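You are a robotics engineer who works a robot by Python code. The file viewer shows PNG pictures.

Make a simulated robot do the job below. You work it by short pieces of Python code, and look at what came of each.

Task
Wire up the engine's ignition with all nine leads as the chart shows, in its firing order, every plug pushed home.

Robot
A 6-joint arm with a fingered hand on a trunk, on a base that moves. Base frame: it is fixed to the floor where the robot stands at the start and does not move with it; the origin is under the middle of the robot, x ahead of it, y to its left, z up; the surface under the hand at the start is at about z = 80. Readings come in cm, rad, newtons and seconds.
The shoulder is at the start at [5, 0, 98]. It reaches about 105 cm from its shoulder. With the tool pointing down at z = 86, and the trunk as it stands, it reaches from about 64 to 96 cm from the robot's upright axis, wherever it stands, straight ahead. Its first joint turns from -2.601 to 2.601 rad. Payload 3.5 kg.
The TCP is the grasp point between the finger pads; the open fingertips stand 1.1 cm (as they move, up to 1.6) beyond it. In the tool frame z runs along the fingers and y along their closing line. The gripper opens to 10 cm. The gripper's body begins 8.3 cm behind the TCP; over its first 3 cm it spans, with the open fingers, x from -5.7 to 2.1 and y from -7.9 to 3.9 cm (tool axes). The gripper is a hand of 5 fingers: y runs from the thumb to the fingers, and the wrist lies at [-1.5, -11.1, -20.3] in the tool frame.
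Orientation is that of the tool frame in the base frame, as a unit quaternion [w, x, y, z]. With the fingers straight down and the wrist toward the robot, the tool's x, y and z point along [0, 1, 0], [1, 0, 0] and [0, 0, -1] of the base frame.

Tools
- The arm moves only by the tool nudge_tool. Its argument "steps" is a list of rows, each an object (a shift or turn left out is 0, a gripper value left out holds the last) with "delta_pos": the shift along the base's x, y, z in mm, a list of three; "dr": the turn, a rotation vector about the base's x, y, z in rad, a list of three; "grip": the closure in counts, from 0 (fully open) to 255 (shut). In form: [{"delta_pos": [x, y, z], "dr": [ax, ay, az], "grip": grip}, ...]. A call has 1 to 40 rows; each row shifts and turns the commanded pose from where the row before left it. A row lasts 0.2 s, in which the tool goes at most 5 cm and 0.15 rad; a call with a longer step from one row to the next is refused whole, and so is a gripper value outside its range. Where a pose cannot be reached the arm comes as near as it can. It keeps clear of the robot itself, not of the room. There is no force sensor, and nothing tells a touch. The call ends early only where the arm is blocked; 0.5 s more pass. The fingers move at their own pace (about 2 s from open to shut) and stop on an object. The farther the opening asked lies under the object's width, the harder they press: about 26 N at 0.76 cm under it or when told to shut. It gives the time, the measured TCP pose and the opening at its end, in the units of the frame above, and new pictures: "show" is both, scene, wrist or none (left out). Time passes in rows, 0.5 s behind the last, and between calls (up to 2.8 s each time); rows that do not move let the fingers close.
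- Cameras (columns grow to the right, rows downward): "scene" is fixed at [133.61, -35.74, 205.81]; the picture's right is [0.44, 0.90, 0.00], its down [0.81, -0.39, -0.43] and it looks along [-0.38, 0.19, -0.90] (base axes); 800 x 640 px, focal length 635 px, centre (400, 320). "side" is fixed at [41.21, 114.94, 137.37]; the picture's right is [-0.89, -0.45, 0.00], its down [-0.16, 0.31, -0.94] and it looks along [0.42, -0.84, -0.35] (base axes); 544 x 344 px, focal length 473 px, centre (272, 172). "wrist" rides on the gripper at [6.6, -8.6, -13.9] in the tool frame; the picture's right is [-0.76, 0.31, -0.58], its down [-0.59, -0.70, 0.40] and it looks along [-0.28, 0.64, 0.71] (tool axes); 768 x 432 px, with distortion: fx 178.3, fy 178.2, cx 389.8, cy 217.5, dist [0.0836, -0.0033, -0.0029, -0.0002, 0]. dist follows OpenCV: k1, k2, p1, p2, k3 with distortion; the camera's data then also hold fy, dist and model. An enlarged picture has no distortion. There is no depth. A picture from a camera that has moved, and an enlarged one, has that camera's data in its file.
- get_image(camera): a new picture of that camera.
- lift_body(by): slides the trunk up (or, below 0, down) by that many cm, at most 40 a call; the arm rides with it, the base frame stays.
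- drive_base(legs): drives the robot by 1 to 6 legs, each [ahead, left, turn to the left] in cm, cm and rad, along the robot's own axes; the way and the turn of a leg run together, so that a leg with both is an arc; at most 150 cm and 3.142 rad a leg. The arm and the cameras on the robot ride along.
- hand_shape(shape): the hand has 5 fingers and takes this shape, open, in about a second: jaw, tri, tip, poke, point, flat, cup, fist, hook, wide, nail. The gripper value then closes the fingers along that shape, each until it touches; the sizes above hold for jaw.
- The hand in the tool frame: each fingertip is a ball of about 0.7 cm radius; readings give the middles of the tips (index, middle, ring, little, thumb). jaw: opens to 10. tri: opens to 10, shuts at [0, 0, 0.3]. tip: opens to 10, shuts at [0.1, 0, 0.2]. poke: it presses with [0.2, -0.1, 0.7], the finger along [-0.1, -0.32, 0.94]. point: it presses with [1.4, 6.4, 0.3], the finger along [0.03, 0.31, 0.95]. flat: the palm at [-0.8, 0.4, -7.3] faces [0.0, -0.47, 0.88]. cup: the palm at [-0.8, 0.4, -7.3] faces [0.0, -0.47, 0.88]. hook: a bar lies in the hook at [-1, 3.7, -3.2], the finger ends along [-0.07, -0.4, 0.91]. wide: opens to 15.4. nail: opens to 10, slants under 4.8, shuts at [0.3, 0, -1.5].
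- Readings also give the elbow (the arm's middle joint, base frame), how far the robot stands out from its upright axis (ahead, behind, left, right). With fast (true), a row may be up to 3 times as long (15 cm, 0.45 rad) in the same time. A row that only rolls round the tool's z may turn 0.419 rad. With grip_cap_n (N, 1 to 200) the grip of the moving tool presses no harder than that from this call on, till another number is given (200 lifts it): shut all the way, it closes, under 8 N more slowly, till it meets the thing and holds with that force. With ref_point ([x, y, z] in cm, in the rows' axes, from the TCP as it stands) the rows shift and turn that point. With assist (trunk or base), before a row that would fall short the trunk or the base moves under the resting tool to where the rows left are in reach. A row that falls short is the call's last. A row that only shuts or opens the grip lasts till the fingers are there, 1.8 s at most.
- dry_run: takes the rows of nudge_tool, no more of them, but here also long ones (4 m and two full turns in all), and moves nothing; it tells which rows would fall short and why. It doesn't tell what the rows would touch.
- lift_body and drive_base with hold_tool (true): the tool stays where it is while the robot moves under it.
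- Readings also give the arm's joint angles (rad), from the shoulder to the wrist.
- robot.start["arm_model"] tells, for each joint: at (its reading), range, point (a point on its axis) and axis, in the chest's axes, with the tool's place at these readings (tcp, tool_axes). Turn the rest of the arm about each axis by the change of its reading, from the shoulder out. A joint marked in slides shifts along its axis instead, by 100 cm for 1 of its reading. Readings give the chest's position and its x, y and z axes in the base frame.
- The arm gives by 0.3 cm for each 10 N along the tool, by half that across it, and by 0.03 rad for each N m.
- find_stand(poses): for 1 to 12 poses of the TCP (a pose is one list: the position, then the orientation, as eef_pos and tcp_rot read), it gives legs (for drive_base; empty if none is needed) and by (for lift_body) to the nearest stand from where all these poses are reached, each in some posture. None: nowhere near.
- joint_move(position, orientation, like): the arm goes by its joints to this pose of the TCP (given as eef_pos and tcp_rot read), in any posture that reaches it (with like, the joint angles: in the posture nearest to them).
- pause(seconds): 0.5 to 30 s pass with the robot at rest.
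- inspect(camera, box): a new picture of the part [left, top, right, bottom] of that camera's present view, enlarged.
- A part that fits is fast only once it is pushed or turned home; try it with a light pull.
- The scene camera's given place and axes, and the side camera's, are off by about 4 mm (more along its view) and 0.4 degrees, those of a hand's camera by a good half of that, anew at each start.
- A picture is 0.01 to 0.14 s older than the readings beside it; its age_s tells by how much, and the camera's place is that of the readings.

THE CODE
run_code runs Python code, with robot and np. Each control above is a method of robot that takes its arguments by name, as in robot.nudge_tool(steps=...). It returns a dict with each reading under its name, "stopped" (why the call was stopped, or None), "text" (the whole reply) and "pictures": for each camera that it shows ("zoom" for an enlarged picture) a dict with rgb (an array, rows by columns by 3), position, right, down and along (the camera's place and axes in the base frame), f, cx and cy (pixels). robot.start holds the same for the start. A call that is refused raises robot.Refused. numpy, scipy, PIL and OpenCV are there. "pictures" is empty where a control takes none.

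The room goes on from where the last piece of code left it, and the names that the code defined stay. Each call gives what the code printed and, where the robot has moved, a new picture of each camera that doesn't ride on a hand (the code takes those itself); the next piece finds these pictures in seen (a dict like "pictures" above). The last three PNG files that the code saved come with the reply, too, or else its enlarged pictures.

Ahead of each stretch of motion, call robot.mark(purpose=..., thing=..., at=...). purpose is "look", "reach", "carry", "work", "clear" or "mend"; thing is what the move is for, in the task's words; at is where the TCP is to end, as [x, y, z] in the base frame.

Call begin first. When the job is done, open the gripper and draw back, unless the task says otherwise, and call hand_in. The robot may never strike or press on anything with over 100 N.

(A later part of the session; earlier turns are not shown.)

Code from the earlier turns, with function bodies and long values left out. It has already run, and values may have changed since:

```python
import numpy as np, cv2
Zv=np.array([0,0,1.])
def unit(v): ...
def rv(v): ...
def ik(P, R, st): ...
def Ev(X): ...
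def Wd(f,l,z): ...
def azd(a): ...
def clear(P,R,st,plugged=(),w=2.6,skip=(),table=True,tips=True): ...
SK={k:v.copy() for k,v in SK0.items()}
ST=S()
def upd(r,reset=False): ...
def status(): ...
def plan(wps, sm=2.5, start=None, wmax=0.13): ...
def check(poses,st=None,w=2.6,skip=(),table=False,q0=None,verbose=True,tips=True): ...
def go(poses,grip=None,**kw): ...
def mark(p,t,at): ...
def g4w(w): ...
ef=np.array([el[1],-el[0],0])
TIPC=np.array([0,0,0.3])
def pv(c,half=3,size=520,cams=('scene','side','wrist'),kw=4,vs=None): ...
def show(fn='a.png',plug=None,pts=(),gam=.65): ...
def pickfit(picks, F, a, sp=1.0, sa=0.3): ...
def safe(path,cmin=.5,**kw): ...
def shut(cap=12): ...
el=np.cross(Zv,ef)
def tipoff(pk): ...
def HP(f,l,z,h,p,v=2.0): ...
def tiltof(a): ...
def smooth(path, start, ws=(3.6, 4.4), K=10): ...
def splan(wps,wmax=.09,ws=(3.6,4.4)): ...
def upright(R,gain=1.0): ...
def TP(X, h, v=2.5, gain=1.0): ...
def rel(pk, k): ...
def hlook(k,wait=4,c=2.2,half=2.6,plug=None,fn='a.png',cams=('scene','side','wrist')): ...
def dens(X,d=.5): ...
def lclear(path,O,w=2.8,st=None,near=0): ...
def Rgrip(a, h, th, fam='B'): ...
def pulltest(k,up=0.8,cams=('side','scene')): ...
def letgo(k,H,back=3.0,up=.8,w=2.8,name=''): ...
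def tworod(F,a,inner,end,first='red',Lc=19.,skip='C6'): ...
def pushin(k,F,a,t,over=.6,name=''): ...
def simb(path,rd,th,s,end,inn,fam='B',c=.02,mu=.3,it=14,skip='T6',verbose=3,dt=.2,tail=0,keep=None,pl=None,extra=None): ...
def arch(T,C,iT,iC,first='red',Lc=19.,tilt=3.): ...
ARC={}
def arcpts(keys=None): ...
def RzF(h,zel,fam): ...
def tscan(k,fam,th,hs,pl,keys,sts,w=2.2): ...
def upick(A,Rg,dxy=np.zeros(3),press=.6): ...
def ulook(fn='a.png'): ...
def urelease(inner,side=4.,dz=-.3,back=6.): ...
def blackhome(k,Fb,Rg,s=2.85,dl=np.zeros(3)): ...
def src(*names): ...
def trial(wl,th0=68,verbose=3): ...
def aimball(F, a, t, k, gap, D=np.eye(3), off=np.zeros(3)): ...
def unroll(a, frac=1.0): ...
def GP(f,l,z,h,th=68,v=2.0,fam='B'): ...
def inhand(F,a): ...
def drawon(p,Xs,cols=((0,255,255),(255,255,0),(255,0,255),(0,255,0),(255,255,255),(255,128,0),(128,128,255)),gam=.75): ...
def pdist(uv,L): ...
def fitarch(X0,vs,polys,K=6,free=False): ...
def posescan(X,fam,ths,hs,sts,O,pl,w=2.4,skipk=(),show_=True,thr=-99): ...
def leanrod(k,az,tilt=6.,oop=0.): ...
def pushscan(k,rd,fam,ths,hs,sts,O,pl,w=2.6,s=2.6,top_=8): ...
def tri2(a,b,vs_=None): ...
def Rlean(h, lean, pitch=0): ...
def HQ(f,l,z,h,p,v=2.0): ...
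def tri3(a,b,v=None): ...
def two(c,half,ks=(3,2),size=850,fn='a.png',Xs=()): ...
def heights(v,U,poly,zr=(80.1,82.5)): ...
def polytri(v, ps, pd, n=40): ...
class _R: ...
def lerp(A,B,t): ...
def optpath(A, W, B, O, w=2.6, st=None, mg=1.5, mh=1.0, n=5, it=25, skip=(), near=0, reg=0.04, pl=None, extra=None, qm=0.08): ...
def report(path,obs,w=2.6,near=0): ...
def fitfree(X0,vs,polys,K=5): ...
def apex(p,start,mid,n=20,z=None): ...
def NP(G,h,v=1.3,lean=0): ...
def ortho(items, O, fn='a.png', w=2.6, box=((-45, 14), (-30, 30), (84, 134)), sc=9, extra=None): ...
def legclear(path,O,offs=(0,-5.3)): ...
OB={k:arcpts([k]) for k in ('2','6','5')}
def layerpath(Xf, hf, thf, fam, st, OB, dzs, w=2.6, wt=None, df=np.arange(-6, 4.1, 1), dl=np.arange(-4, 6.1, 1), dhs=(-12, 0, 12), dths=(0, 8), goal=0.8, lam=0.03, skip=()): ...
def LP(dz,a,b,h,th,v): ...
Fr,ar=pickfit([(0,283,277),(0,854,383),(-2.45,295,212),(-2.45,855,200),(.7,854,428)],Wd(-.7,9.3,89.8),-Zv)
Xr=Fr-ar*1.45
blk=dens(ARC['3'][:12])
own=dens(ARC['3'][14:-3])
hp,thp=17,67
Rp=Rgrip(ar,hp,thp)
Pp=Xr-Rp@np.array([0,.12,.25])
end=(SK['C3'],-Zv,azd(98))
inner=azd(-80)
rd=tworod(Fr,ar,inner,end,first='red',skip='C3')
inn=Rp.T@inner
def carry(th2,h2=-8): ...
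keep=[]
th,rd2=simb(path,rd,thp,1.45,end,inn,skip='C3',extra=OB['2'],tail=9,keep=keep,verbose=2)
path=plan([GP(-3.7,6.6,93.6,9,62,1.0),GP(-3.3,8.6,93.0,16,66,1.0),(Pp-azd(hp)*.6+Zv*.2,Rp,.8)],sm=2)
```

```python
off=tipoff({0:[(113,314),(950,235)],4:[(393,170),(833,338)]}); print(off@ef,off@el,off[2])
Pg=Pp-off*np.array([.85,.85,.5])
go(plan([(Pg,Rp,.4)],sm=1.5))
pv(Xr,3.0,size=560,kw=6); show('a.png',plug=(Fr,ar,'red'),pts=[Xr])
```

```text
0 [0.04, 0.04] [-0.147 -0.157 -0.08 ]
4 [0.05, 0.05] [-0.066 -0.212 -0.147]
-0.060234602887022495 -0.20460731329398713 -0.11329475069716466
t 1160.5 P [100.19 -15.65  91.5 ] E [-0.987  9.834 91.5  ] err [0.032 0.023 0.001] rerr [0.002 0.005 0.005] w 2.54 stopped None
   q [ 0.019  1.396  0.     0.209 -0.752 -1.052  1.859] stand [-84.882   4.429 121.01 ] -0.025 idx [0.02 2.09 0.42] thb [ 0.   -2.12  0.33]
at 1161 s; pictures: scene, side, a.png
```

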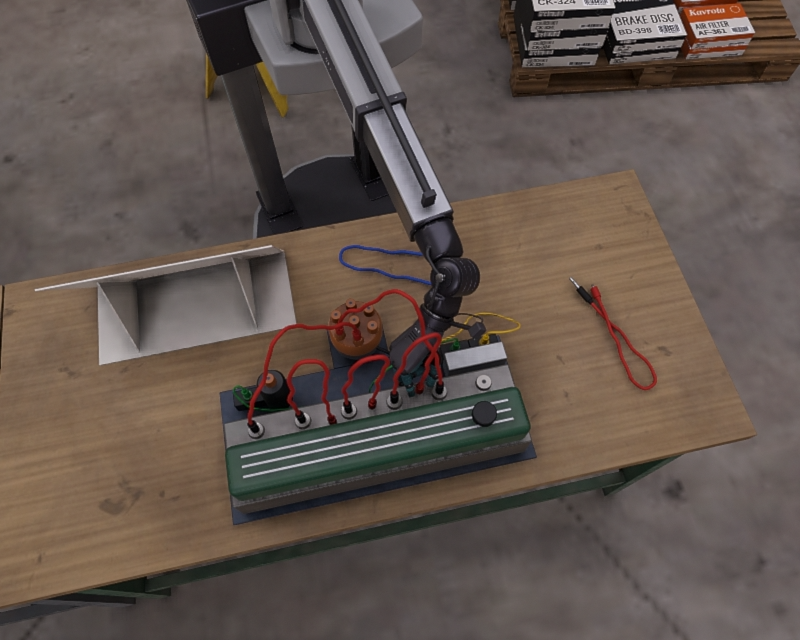

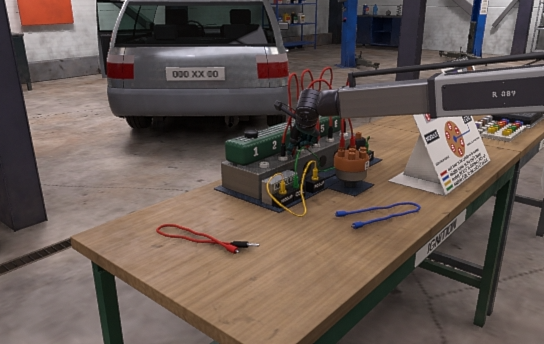

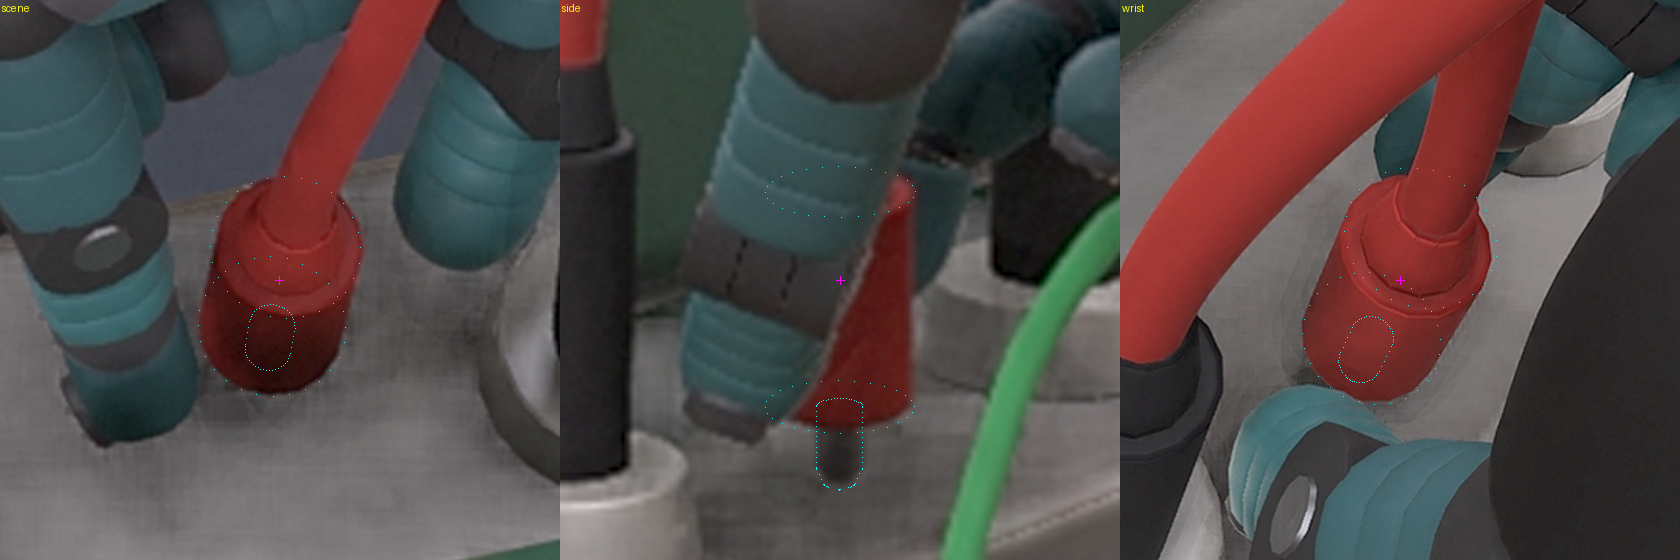

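```python
go(plan([(ST.Pc-azd(hp)*.08+Zv*.16,None,.3)],sm=1)); shut(10); shut(200)
pv(Xr,3.0,size=560,kw=6); show('a.png',plug=(Fr,ar,'red'),pts=[Xr])
```

```text
t 1161.2 P [ 99.96 -15.62  91.76] E [-1.217  9.81  91.76 ] err [-0.119  0.058  0.101] rerr [0.002 0.005 0.005] w 2.54 stopped None
   q [ 0.019  1.4    0.     0.208 -0.75  -1.054  1.857] stand [-84.882   4.429 121.01 ] -0.025 idx [0.02 2.09 0.42] thb [ 0.   -2.12  0.33]
t 1164.1 P [ 99.97 -15.62  91.74] E [-1.208  9.812 91.74 ] err [-0.109  0.058  0.081] rerr [0.002 0.005 0.005] w 1.41 stopped None
   q [ 0.019  1.4    0.     0.208 -0.75  -1.054  1.857] stand [-84.882   4.429 121.01 ] -0.025 idx [-0.03  1.77  0.45] thb [ 0.12 -0.74  0.27]
t 1165.2 P [ 99.96 -15.63  91.74] E [-1.215  9.8   91.74 ] err [-0.119  0.048  0.081] rerr [0.002 0.005 0.005] w 1.0 stopped None
   q [ 0.019  1.4    0.     0.208 -0.75  -1.054  1.857] stand [-84.882   4.429 121.01 ] -0.025 idx [0.03 1.71 0.37] thb [ 0.04 -0.55  0.19]
at 1166 s; pictures: scene, side, a.png
```

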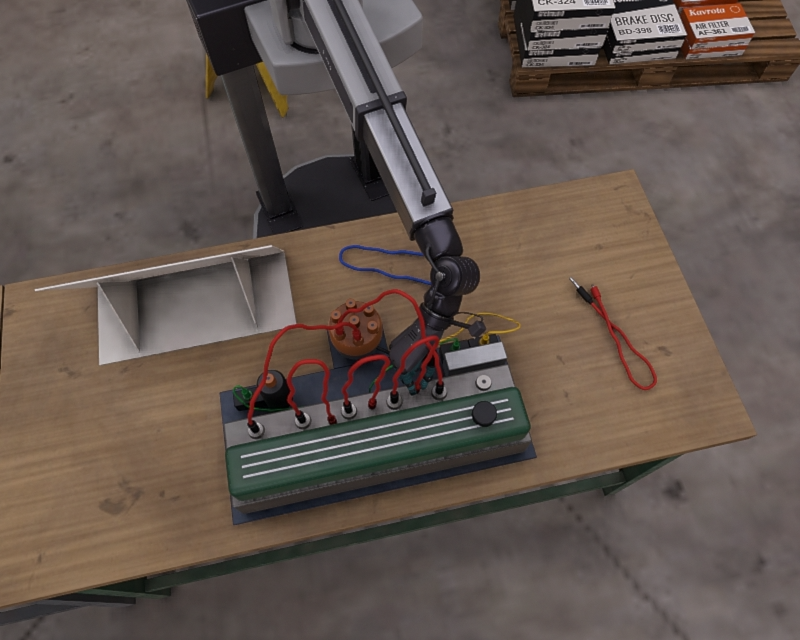

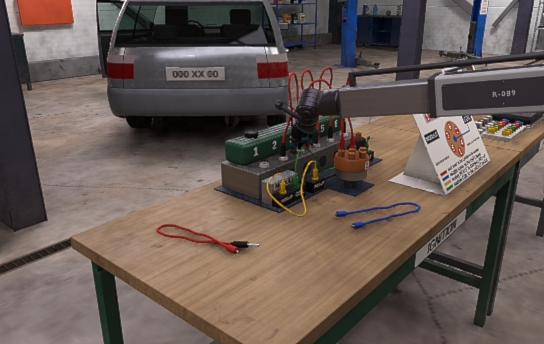

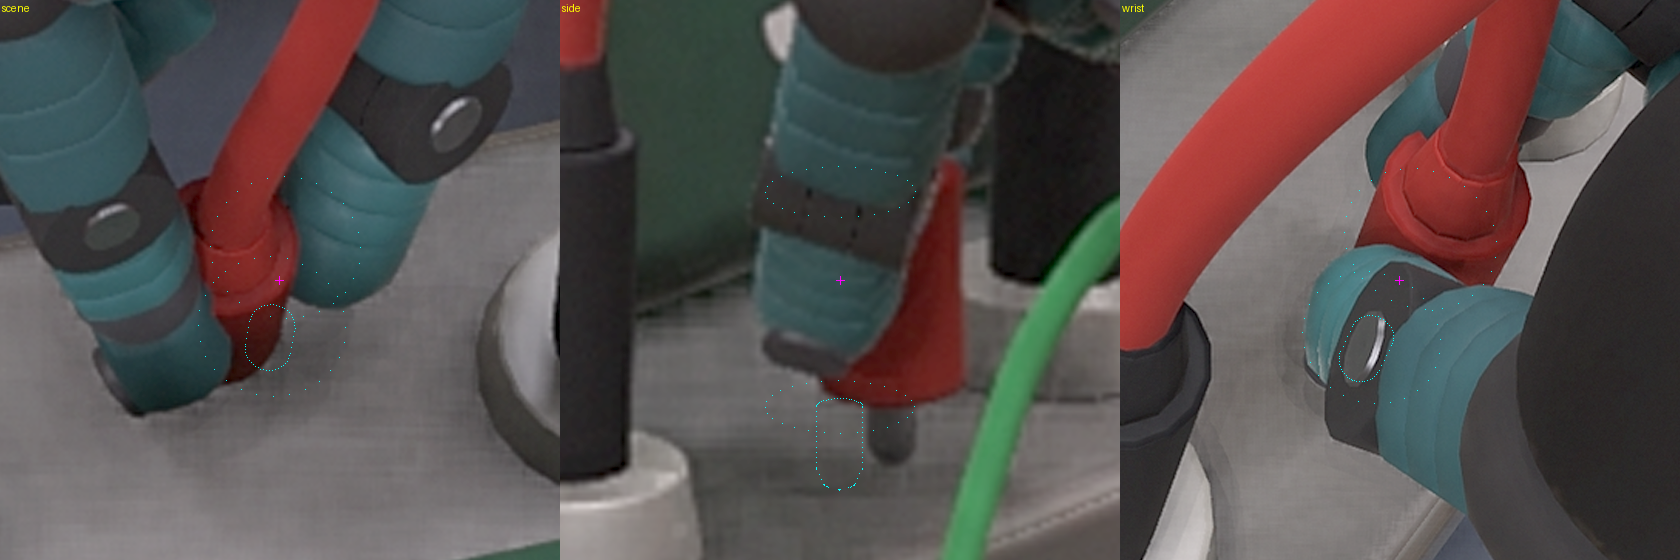

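```python
upd(robot.pause(seconds=3)); print(ST.w,ST.tips[[0,4]])
pv(Xr,3.0,size=560,kw=6); show('a.png')
```

```text
0.99 [[ 0.05  1.34  0.33]
 [-0.31 -0.47  0.35]]
at 1169 s; pictures: scene, side, a.png
```

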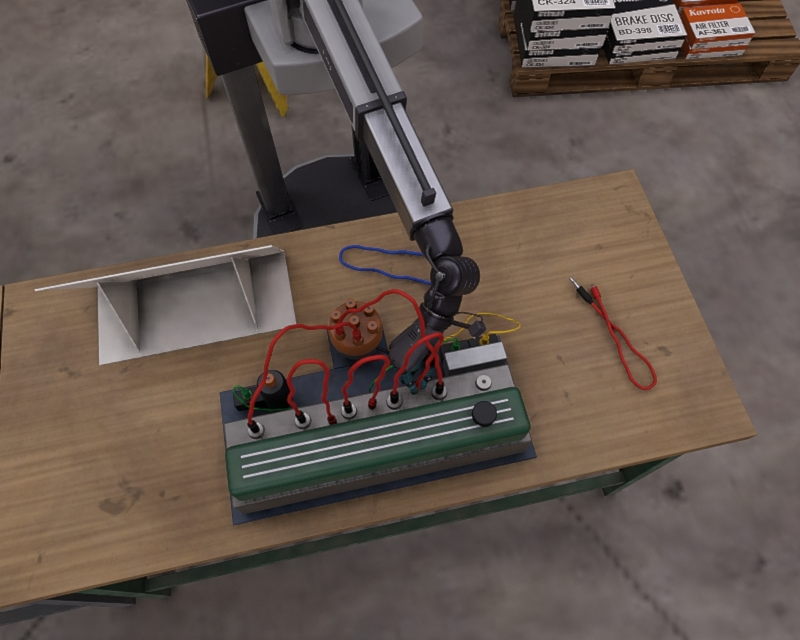

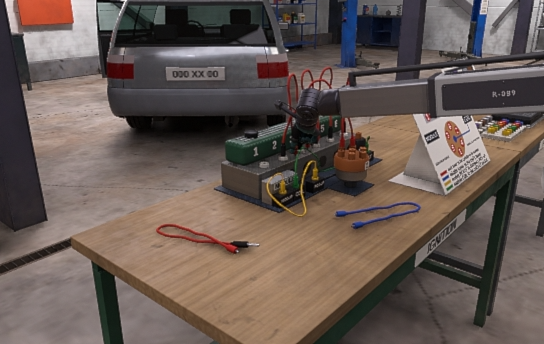

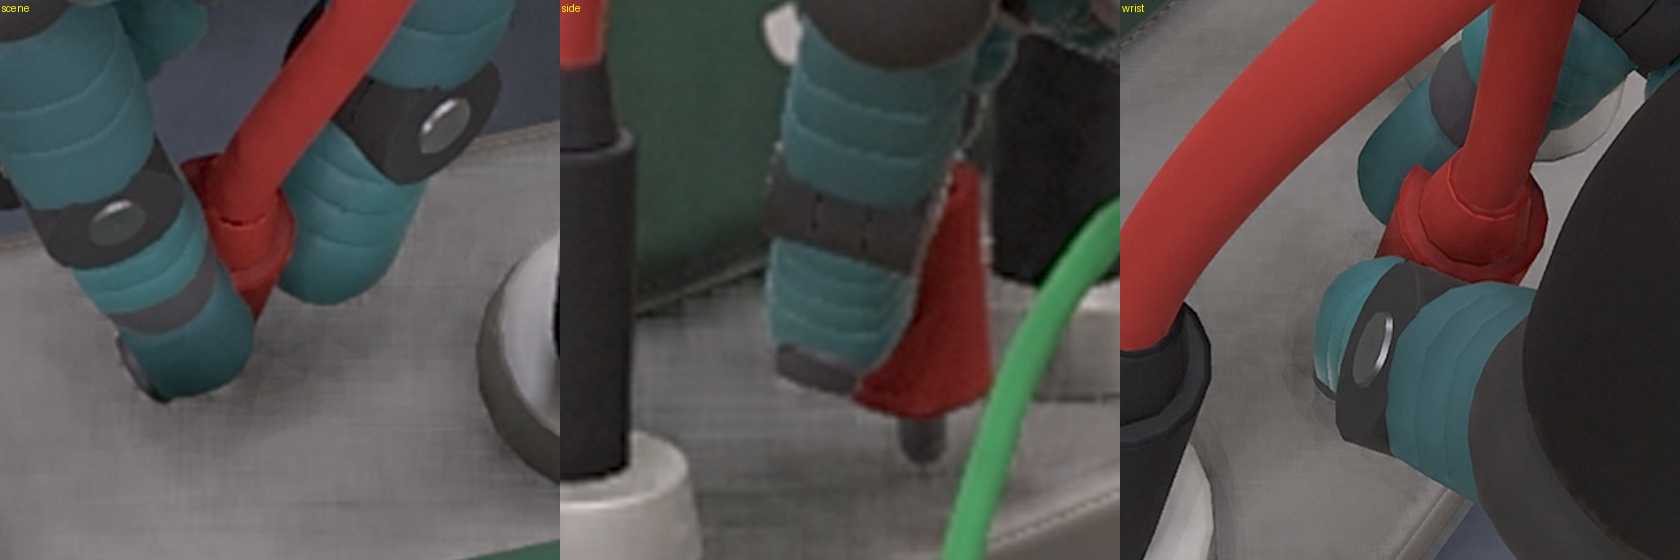

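```python
mark('mend','red plug of lead 3',ST.Pc)
upd(robot.nudge_tool(steps=[{'grip':g4w(2.8)},{},{}])); ST.grip=g4w(2.8); upd(robot.pause(seconds=1.5)); status()
pv(Xr,3.0,size=560,kw=6); show('a.png',pts=[ST.Pc+ST.Rc@ST.tips[0],ST.Pc+ST.Rc@ST.tips[4]]); src('rows')
```

```text
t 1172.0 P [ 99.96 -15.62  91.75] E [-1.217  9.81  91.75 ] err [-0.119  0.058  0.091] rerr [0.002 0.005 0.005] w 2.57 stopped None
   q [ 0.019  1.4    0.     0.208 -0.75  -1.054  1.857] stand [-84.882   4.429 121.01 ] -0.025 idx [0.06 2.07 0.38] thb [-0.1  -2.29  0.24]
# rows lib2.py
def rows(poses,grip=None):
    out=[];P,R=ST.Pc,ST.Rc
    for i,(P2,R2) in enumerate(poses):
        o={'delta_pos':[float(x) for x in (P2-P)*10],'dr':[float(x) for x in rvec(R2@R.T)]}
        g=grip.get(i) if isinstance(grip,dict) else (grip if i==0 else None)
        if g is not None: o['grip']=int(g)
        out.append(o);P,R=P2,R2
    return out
at 1172 s; pictures: scene, side, a.png
```

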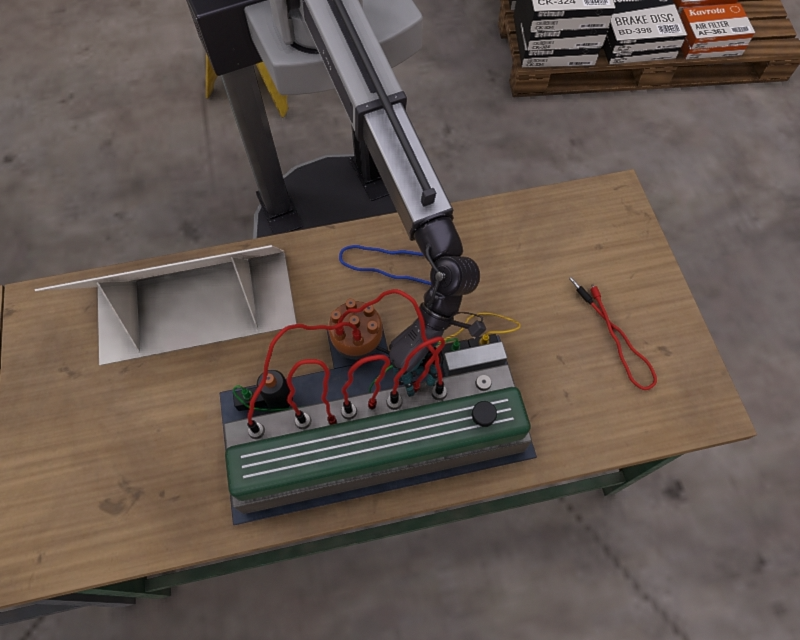

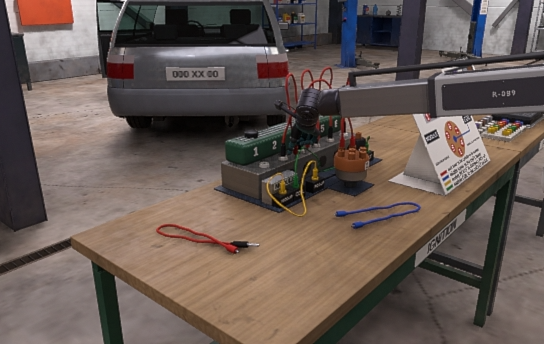

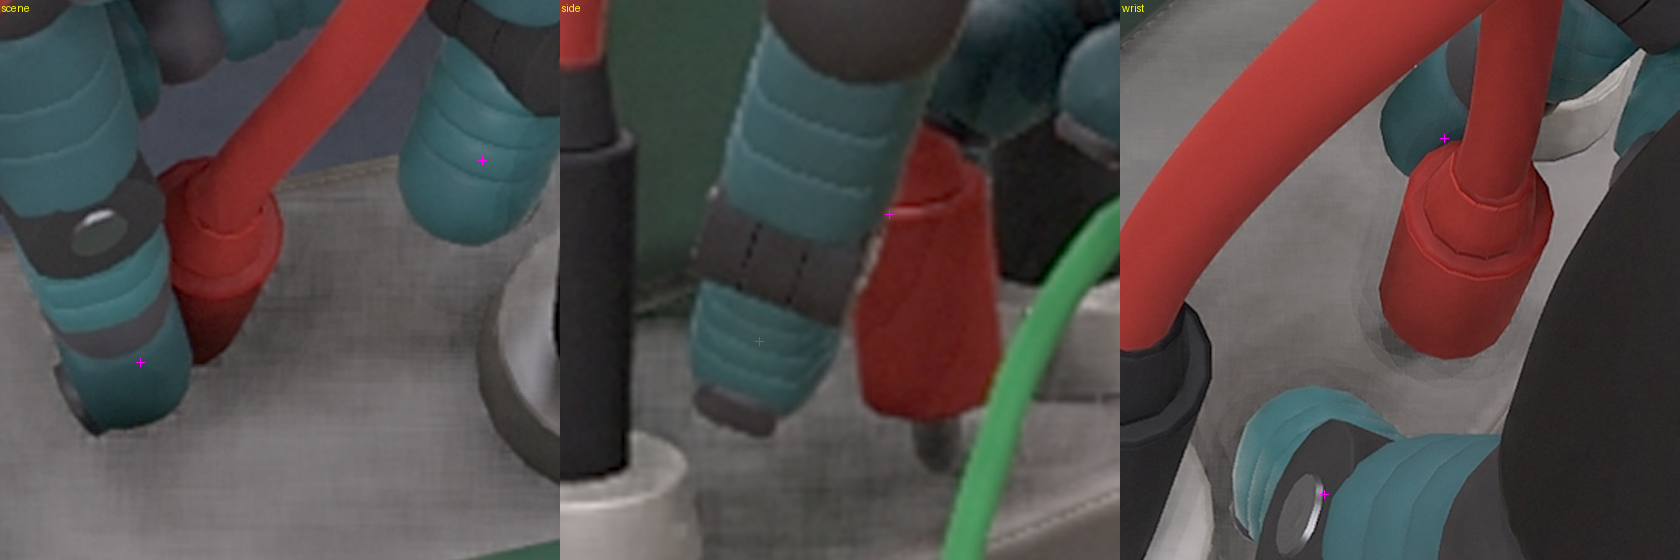

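```python
Fr,ar=pickfit([(0,182,298),(0,931,393),(-2.45,215,228),(-2.45,915,185),(.7,935,450)],Fr,ar); print(Ev(Fr),tiltof(ar))
off=tipoff({0:[(128,368),(1437,122)],4:[(468,178),(763,348)]}); print(off@ef,off@el,off[2])
Xr=Fr-ar*1.5; Rp=Rgrip(unit(ar*.7-Zv*.3),hp,thp); off=np.array([-.1,-.15,-.05])
Pg=Xr-Rp@np.array([0,-.03,.3])-off; print(ST.Rc.T@(Pg-ST.Pc))
path=plan([(Pg,Rp,.4)],sm=1.5); print({k:lclear(path,OB[k],2.6)[:2] for k in ('2','4','g')})
if safe(path,0,w=2.6):
    go(path); pv(Xr,3.0,size=560,kw=6); show('a.png',plug=(Fr,ar,'red'),pts=[Xr])
```

```text
resid [0.03, 0.02, 0.05, 0.05, 0.03]
[[-1.429  8.569 89.794]] [-1.7 -7.1]
0 [0.07, 0.07] [ 0.089 -0.137  0.071]
4 [0.01, 0.01] [ 0.057 -0.205 -0.158]
0.11128450940919159 -0.1491999337672185 -0.043652780103059285
[-0.562  0.756 -0.158]
{'2': (1.5, 'plm'), '4': (4.0, 'plm'), 'g': (0.8, 'lit')}
rows 4 clear (0.54, 'pC2', 'thb', 0) qmargin (np.float64(0.609), 3, array([ 0.02,  1.4 ,  0.  ,  0.21, -0.78, -1.09,  1.84])) jump 0.01 qend [ 0.02  1.4   0.    0.21 -0.78 -1.09  1.84]
   self 7.06
t 1173.0 P [ 99.41 -16.34  91.63] E [-1.584  8.981 91.63 ] err [-0.137  0.13   0.016] rerr [ 0.002 -0.002 -0.003] w 2.57 stopped None
   q [ 0.019  1.398  0.     0.209 -0.777 -1.091  1.838] stand [-84.892   4.426 121.01 ] -0.025 idx [0.06 2.07 0.38] thb [-0.1  -2.29  0.24]
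at 1173 s; pictures: scene, side, a.png
```

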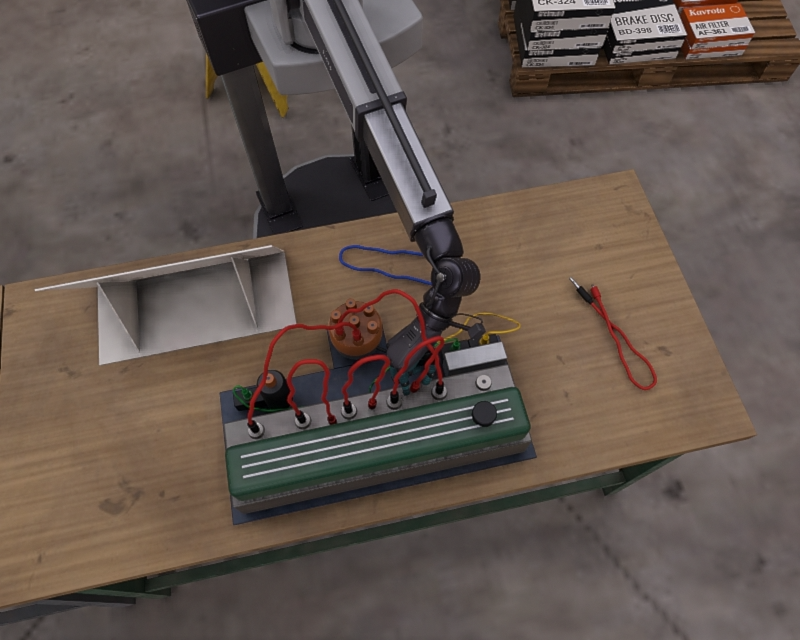

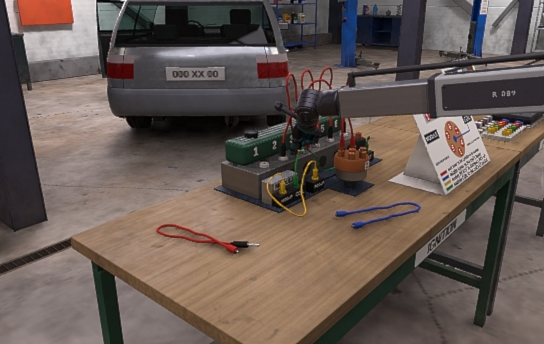

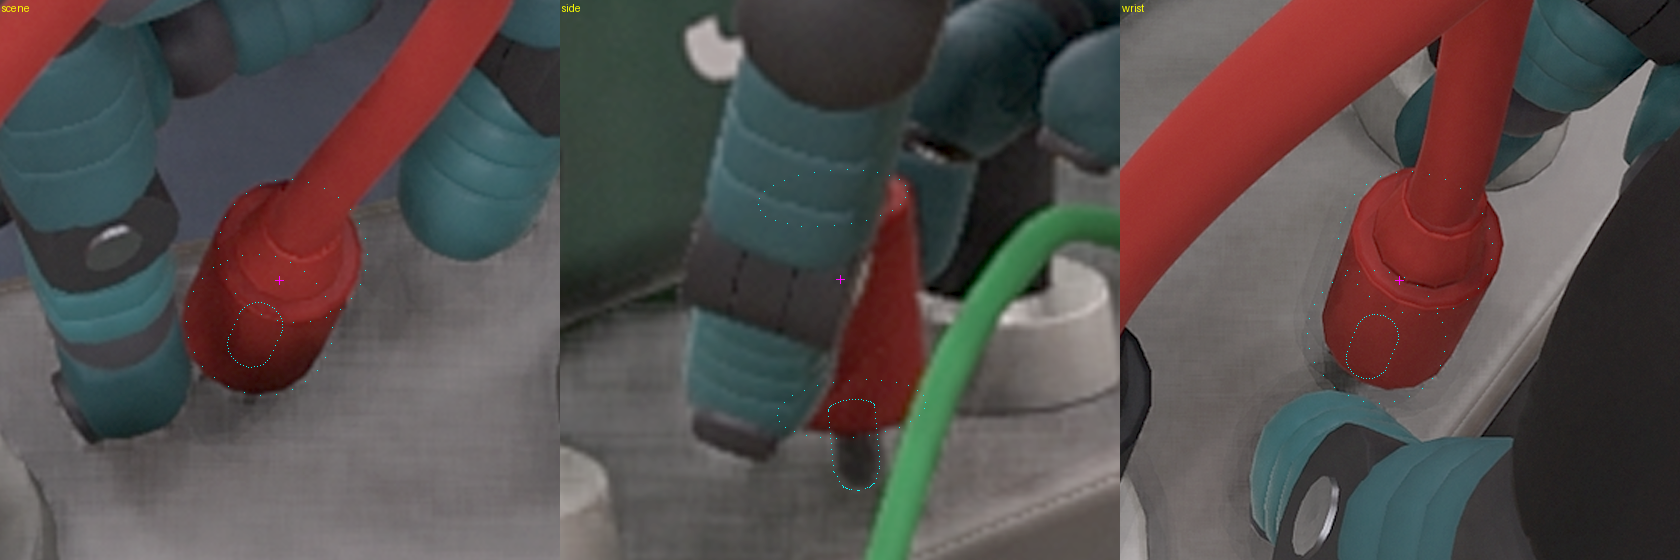

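```python
go(plan([(ST.Pc-azd(hp)*.15+azd(hp-90)*.1+Zv*.05,None,.3)],sm=1))
pv(Xr,3.0,size=560,kw=6); show('b.png',pts=[Xr])
shut(9)
pv(Xr,3.0,size=560,kw=6); show('a.png',pts=[Xr])
```

```text
t 1173.7 P [ 99.45 -16.43  91.66] E [-1.524  8.903 91.66 ] err [ 0.047  0.149 -0.004] rerr [ 0.002 -0.002 -0.005] w 2.57 stopped None
   q [ 0.023  1.398  0.     0.209 -0.775 -1.089  1.836] stand [-84.882   4.429 121.01 ] -0.025 idx [0.06 2.07 0.38] thb [-0.1  -2.29  0.24]
t 1175.2 P [ 99.45 -16.43  91.66] E [-1.524  8.903 91.66 ] err [ 0.047  0.149 -0.004] rerr [ 0.002 -0.002 -0.005] w 1.92 stopped None
   q [ 0.023  1.398  0.     0.209 -0.777 -1.089  1.838] stand [-84.882   4.429 121.01 ] -0.025 idx [0.11 1.65 0.34] thb [-0.03 -1.    0.16]
at 1175 s; pictures: scene, side, b.png, a.png
```

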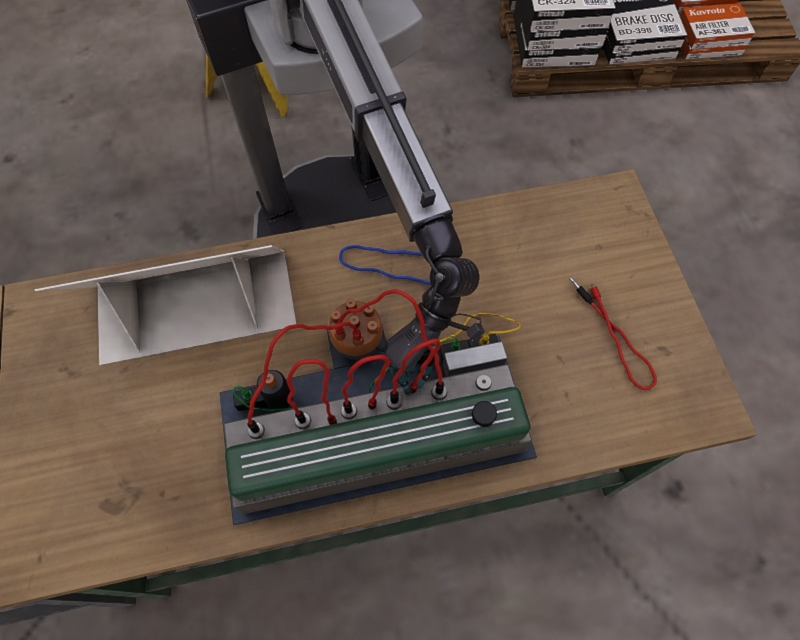

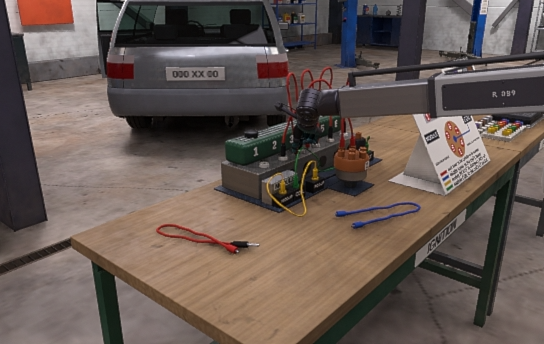

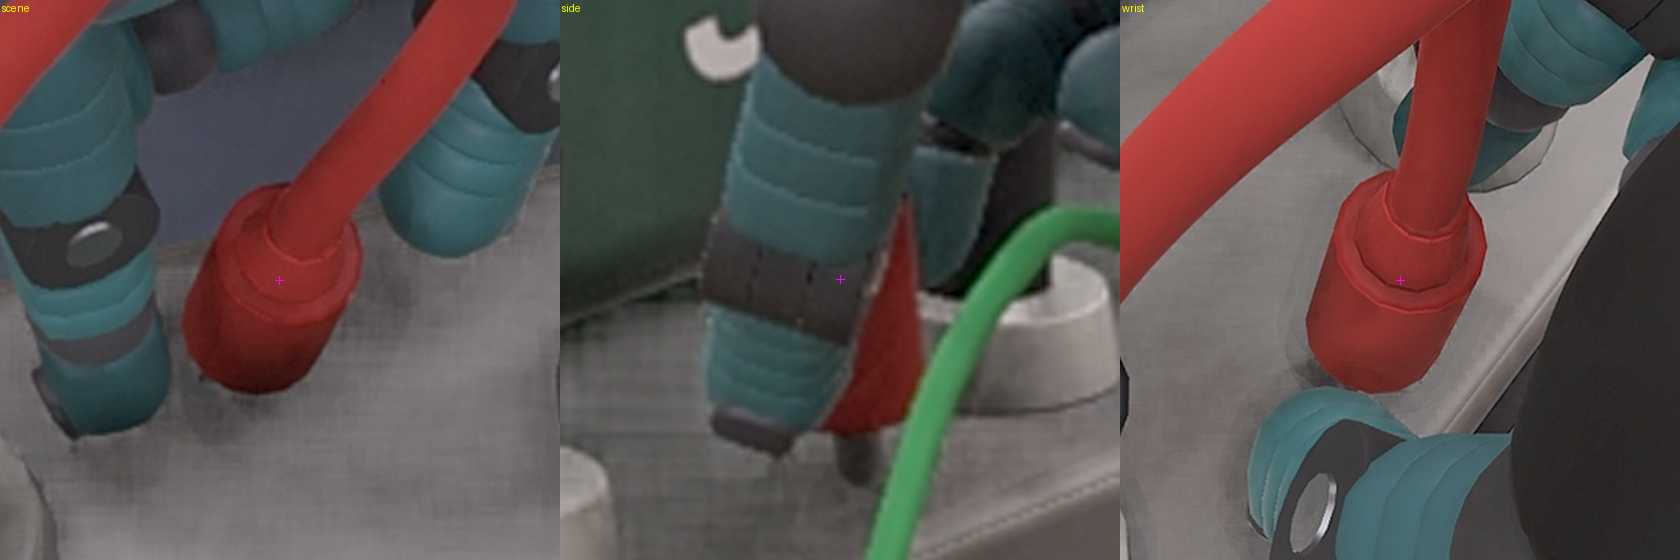

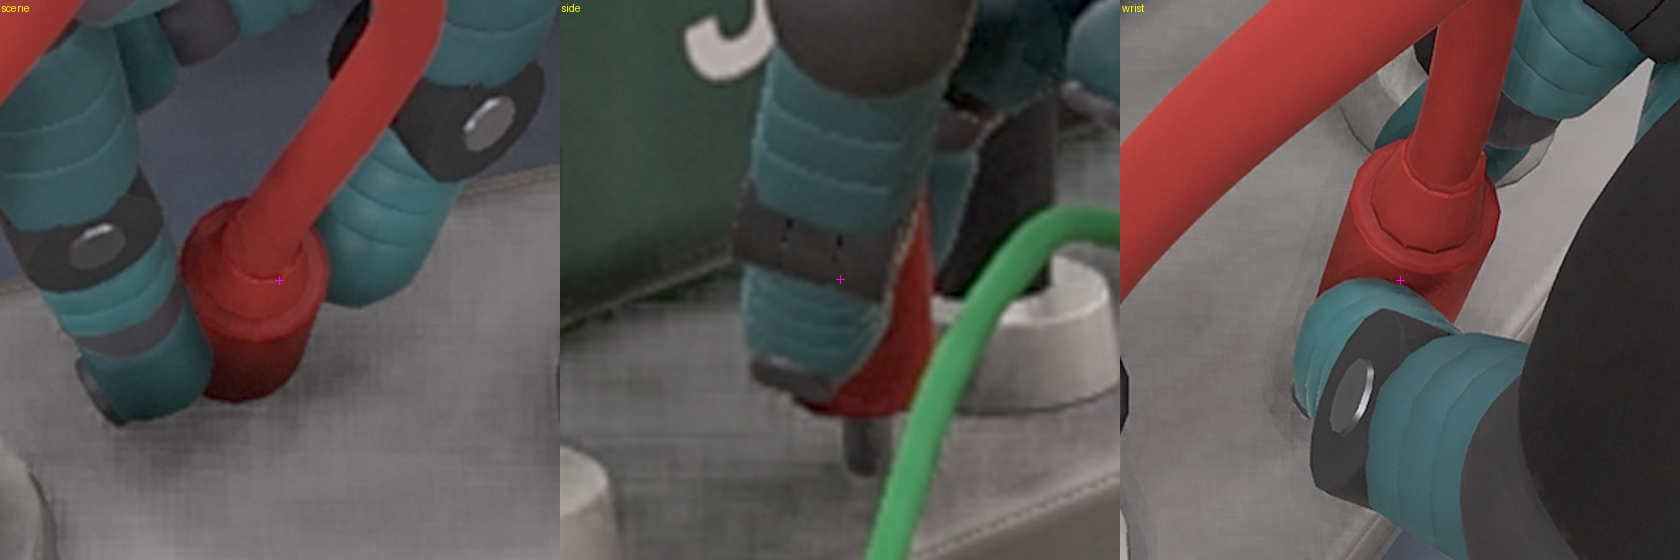

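```python
h2,th2=-10,62
def GPc(f,l,z,h,th,v): R=RzF(h,th,'B'); return (Wd(f,l,z)-R@np.array([0,.35,.25]),R,v)
path=plan([GPc(-2.1,8.6,92.7,hp,thp,.8),GPc(-4.6,8.0,95.4,14,thp,1.2),GPc(-9,6.9,96.6,6,65,1.4),GPc(-12.6,5.0,96.5,h2+3,th2,1.3),GPc(-14.0,3.3,95.5,h2,th2,.9)],sm=2)
print({k:lclear(path,OB[k],1.5)[:2] for k in ('2','6','4','g')})
if safe(path,.3,w=1.5):
    mark('carry','red plug of lead 3 to tower 3',path[-1][0]); go(path); upd(robot.pause(seconds=2))
    pv(SK['T3']+Zv*1.8+ef*.5,3.0,size=560,kw=6); show('a.png',pts=[SK['T3']])
```

```text
{'2': (1.1, 'plm'), '6': (1.5, 'idx'), '4': (4.0, 'plm'), 'g': (0.9, 'rng')}
rows 17 clear (0.88, 'pT6', 'idx', 16) qmargin (np.float64(0.537), 16, array([ 0.02,  1.43,  0.  ,  0.11, -0.8 , -1.34,  2.26])) jump 0.07 qend [ 0.02  1.43  0.    0.11 -0.8  -1.34  2.26]
   self 6.81
t 1179.1 P [ 86.05 -18.61  95.76] E [-14.041   3.647  95.76 ] err [ 0.009 -0.021  0.039] rerr [-0.001 -0.    -0.   ] w 0.56 stopped None
   q [ 0.021  1.431  0.     0.108 -0.799 -1.335  2.26 ] stand [-84.855   4.404 121.03 ] -0.025 idx [0.1  1.36 0.35] thb [ 0.   -1.12  0.41]
at 1181 s; pictures: scene, side, a.png
```

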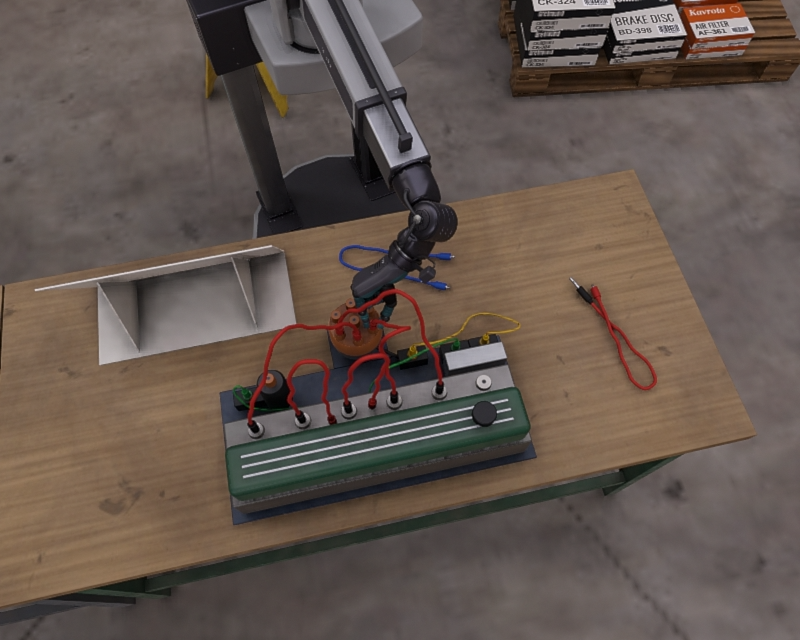

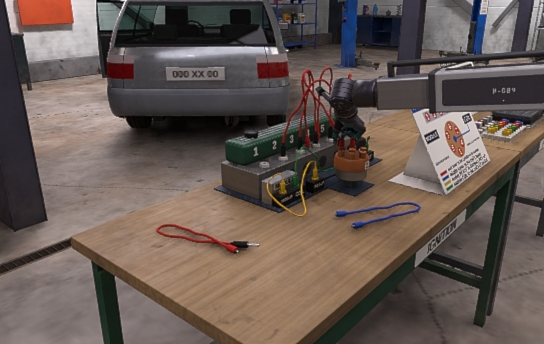

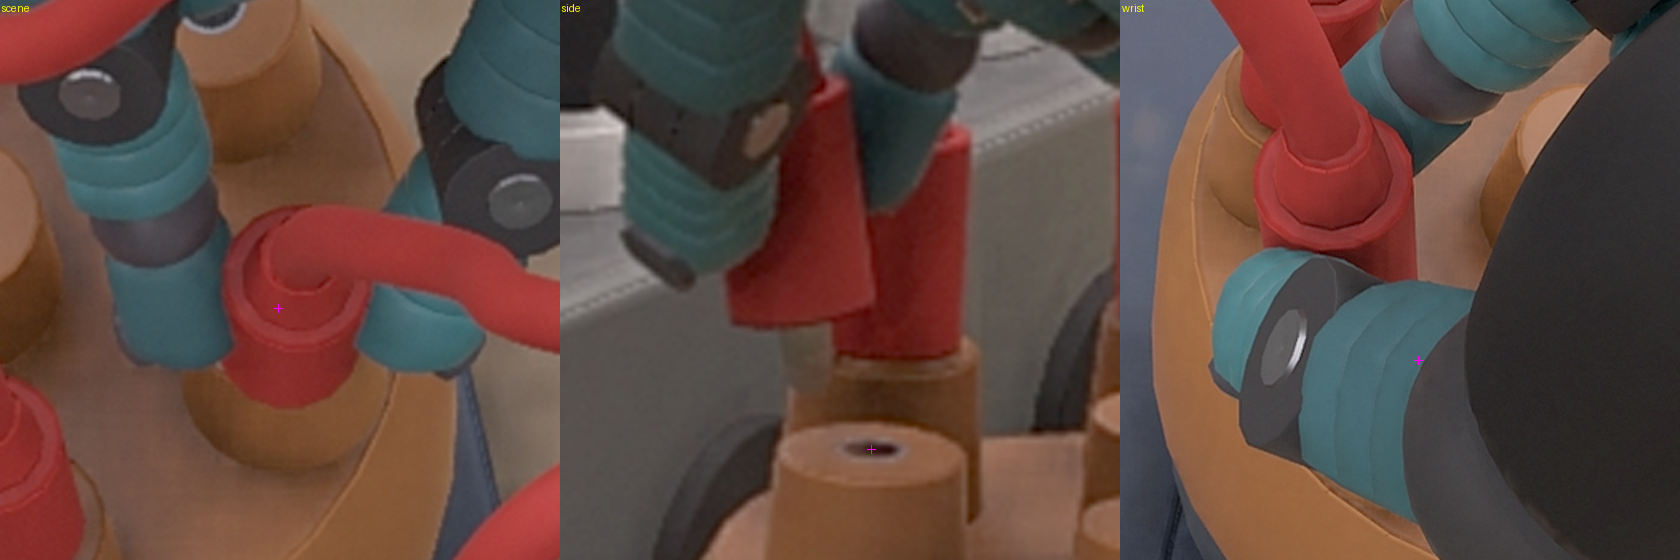

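```python
F,a=pickfit([(0,290,338),(0,800,313),(-2.45,296,275),(-2.45,775,95),(.7,807,372)],SK['T3']+Zv*1.5+ef*.9,-Zv); print(Ev(F),tiltof(a),'ball',Ev(F+a*.7)-Ev(SK['T3'])); inhand(F,a)
upd(robot.pause(seconds=1)); pv(SK['T3']+Zv*1.8+ef*.5,3.0,size=560,kw=6); show('a.png',plug=(F,a,'red'),pts=[SK['T3']])
print(Ev(ARC['3'][0]))
```

```text
resid [0.01, 0.0, 0.01, 0.03, 0.04]
[[-14.088   3.282  93.824]] [-9.1 -2.6] ball [[ 0.874 -0.048  0.631]]
in hand [-0.86  0.38  1.69] [-0.594  0.071  0.802] th 53.5 [(1.57, [0.03, 1.09, -0.08]), (1.68, [-0.05, -1.37, 0.08])]
[[ 0.004  4.401 89.908]]
at 1182 s; pictures: scene, side, a.png
```

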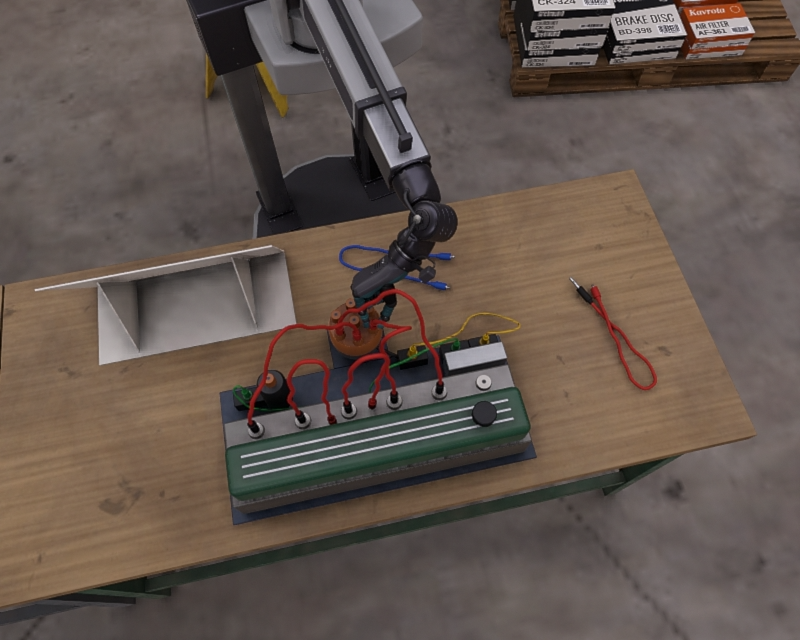

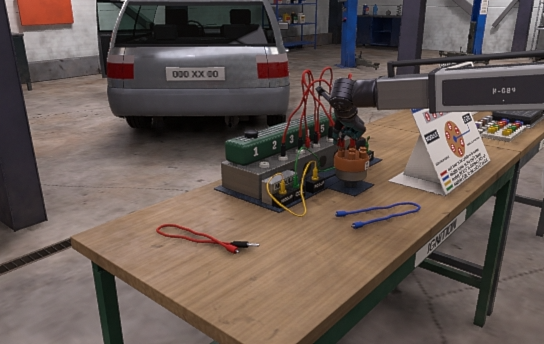

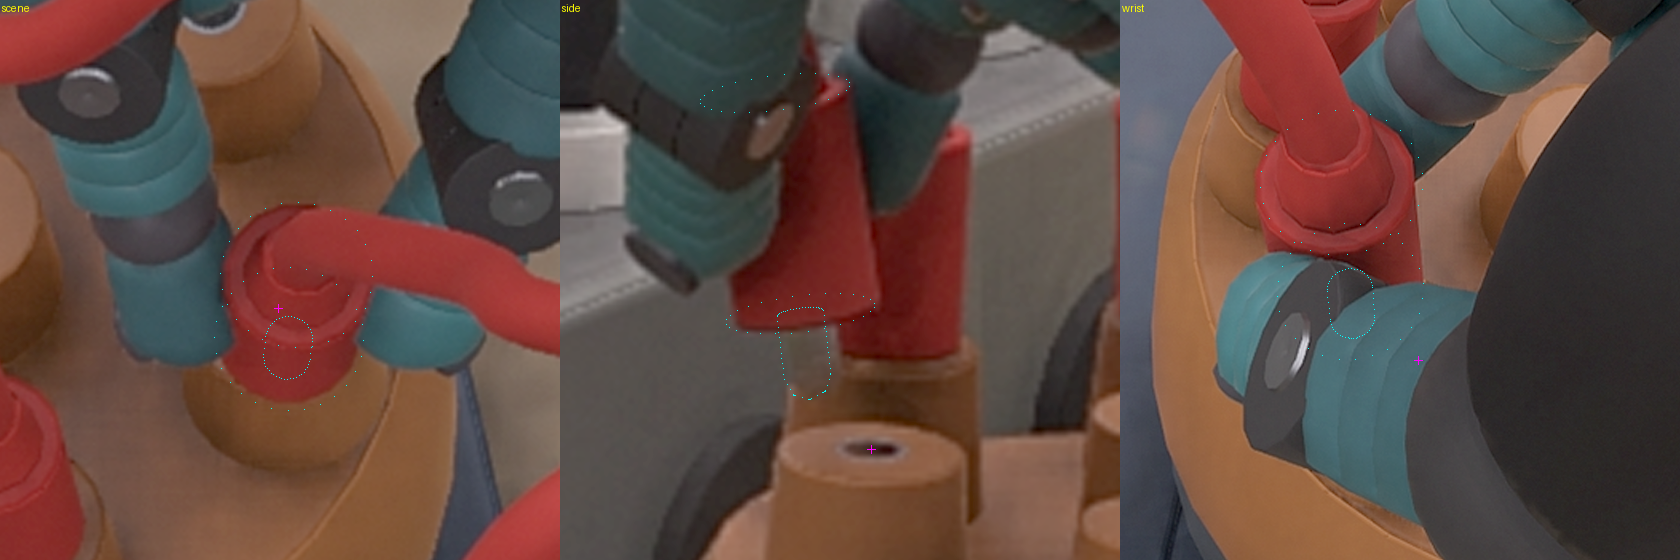

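```python
a2=unit(a-azd(h2)*np.radians(1.6)); G=F-a*1.6; F2=G+a2*1.6
D=rv(np.cross(a2,-Zv)*1.0)
P,R=aimball(F2,a2,'red','T3',.17,D,off=azd(h2)*.1)
path=plan([(P,R,.5)],sm=1.5,wmax=.06); print(len(path),[clear(P-Zv*z,R,ST.st,ST.plugged,w=1.2,skip=('sT3',)) for z in (0,1.2)])
if safe(path,.2,w=1.2,skip=('sT3',)):
    go(path); pv(SK['T3']+Zv*1.6,2.6,size=560,kw=6); show('a.png',plug=(ST.Pc+ST.Rc@ST.Ft,ST.Rc@ST.at,'red'),pts=[SK['T3']])
```

```text
5 [(1.45, 'pT6', 'idx'), (1.42, 'pT6', 'idx')]
rows 5 clear (1.02, 'pT6', 'idx', 0) qmargin (np.float64(0.336), 4, array([ 0.02,  1.39,  0.  ,  0.07, -0.85, -1.18,  2.44])) jump 0.05 qend [ 0.02  1.39  0.    0.07 -0.85 -1.18  2.44]
   self 6.67
t 1183.7 P [ 84.79 -18.29  95.63] E [-15.341   3.663  95.63 ] err [-0.073  0.101  0.122] rerr [-0.002  0.     0.004] w 0.64 stopped None
   q [ 0.017  1.391  0.     0.068 -0.848 -1.18   2.435] stand [-84.865   4.402 121.03 ] -0.025 idx [0.1  1.36 0.35] thb [-0.14 -1.1   0.43]
at 1184 s; pictures: scene, side, a.png
```

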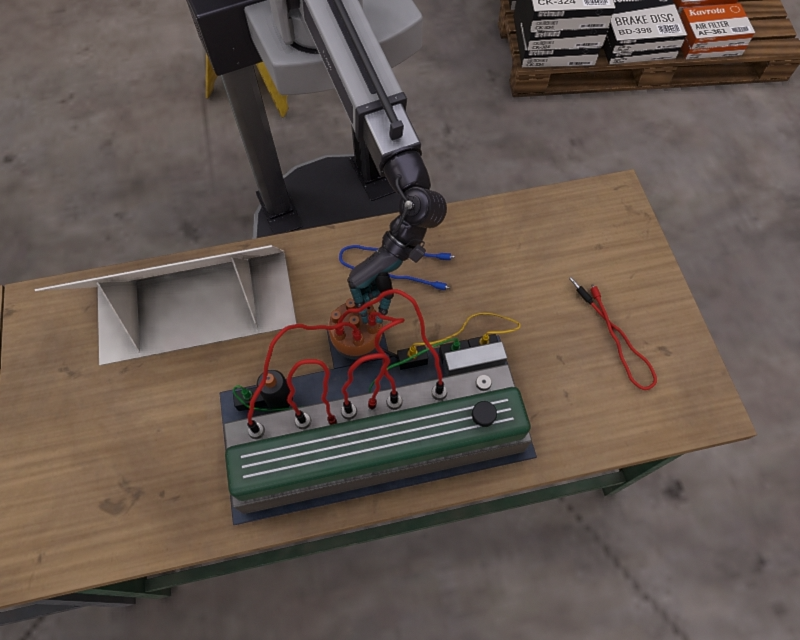

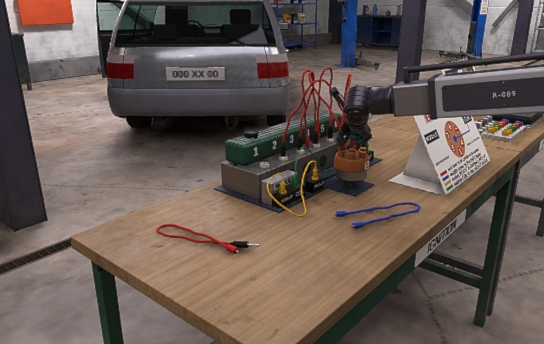

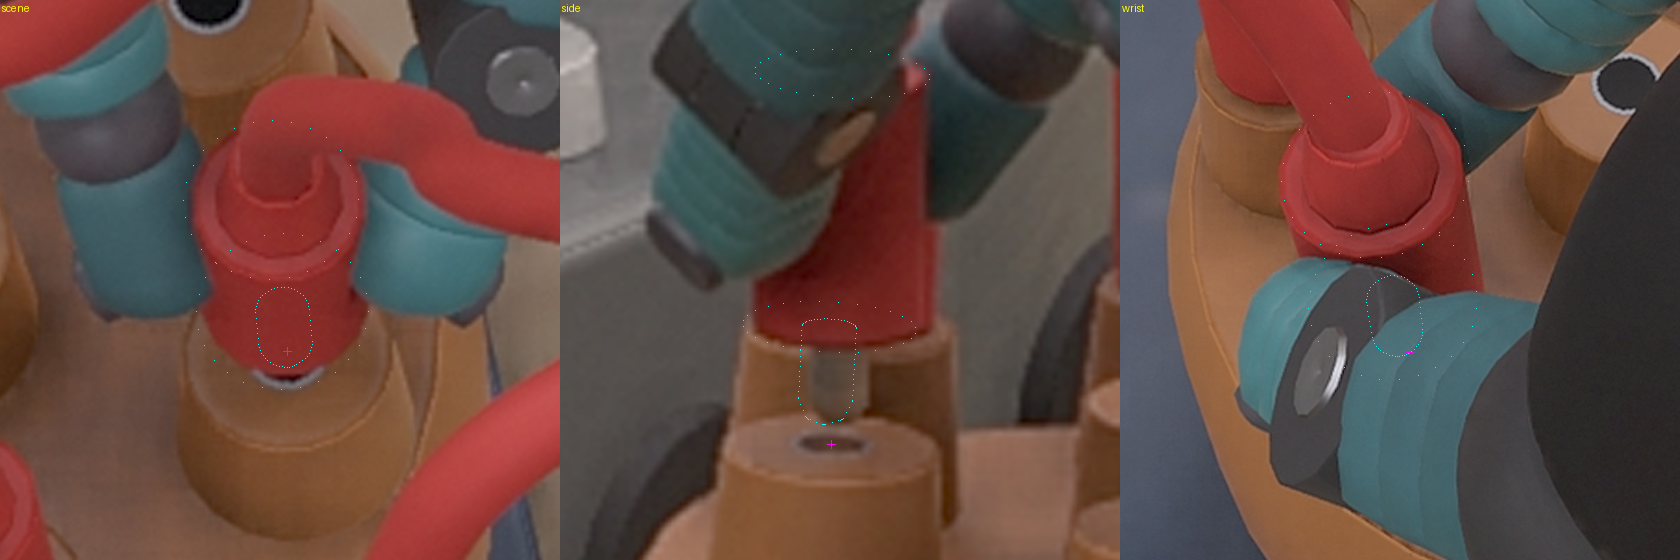

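```python
mark('work','red plug into tower 3',ST.Pc-Zv*1.4)
go(plan([(ST.Pc+ef*.15-el*.02-Zv*.12,None,.25),(ST.Pc+ef*.15-el*.02-Zv*.65,None,.3)],sm=1))
pv(SK['T3']+Zv*1.4,2.6,size=560,kw=6); show('a.png',plug=(SK['T3']+Zv*.5,-Zv,'red'))
```

```text
t 1185.4 P [ 85.03 -18.35  95.02] E [-15.094   3.661  95.02 ] err [0.026 0.096 0.162] rerr [-0.004 -0.002  0.003] w 1.03 stopped None
   q [ 0.019  1.382  0.     0.07  -0.852 -1.173  2.443] stand [-84.875   4.399 121.04 ] -0.025 idx [0.06 1.59 0.31] thb [ 0.18 -0.89  0.23]
at 1185 s; pictures: scene, side, a.png
```

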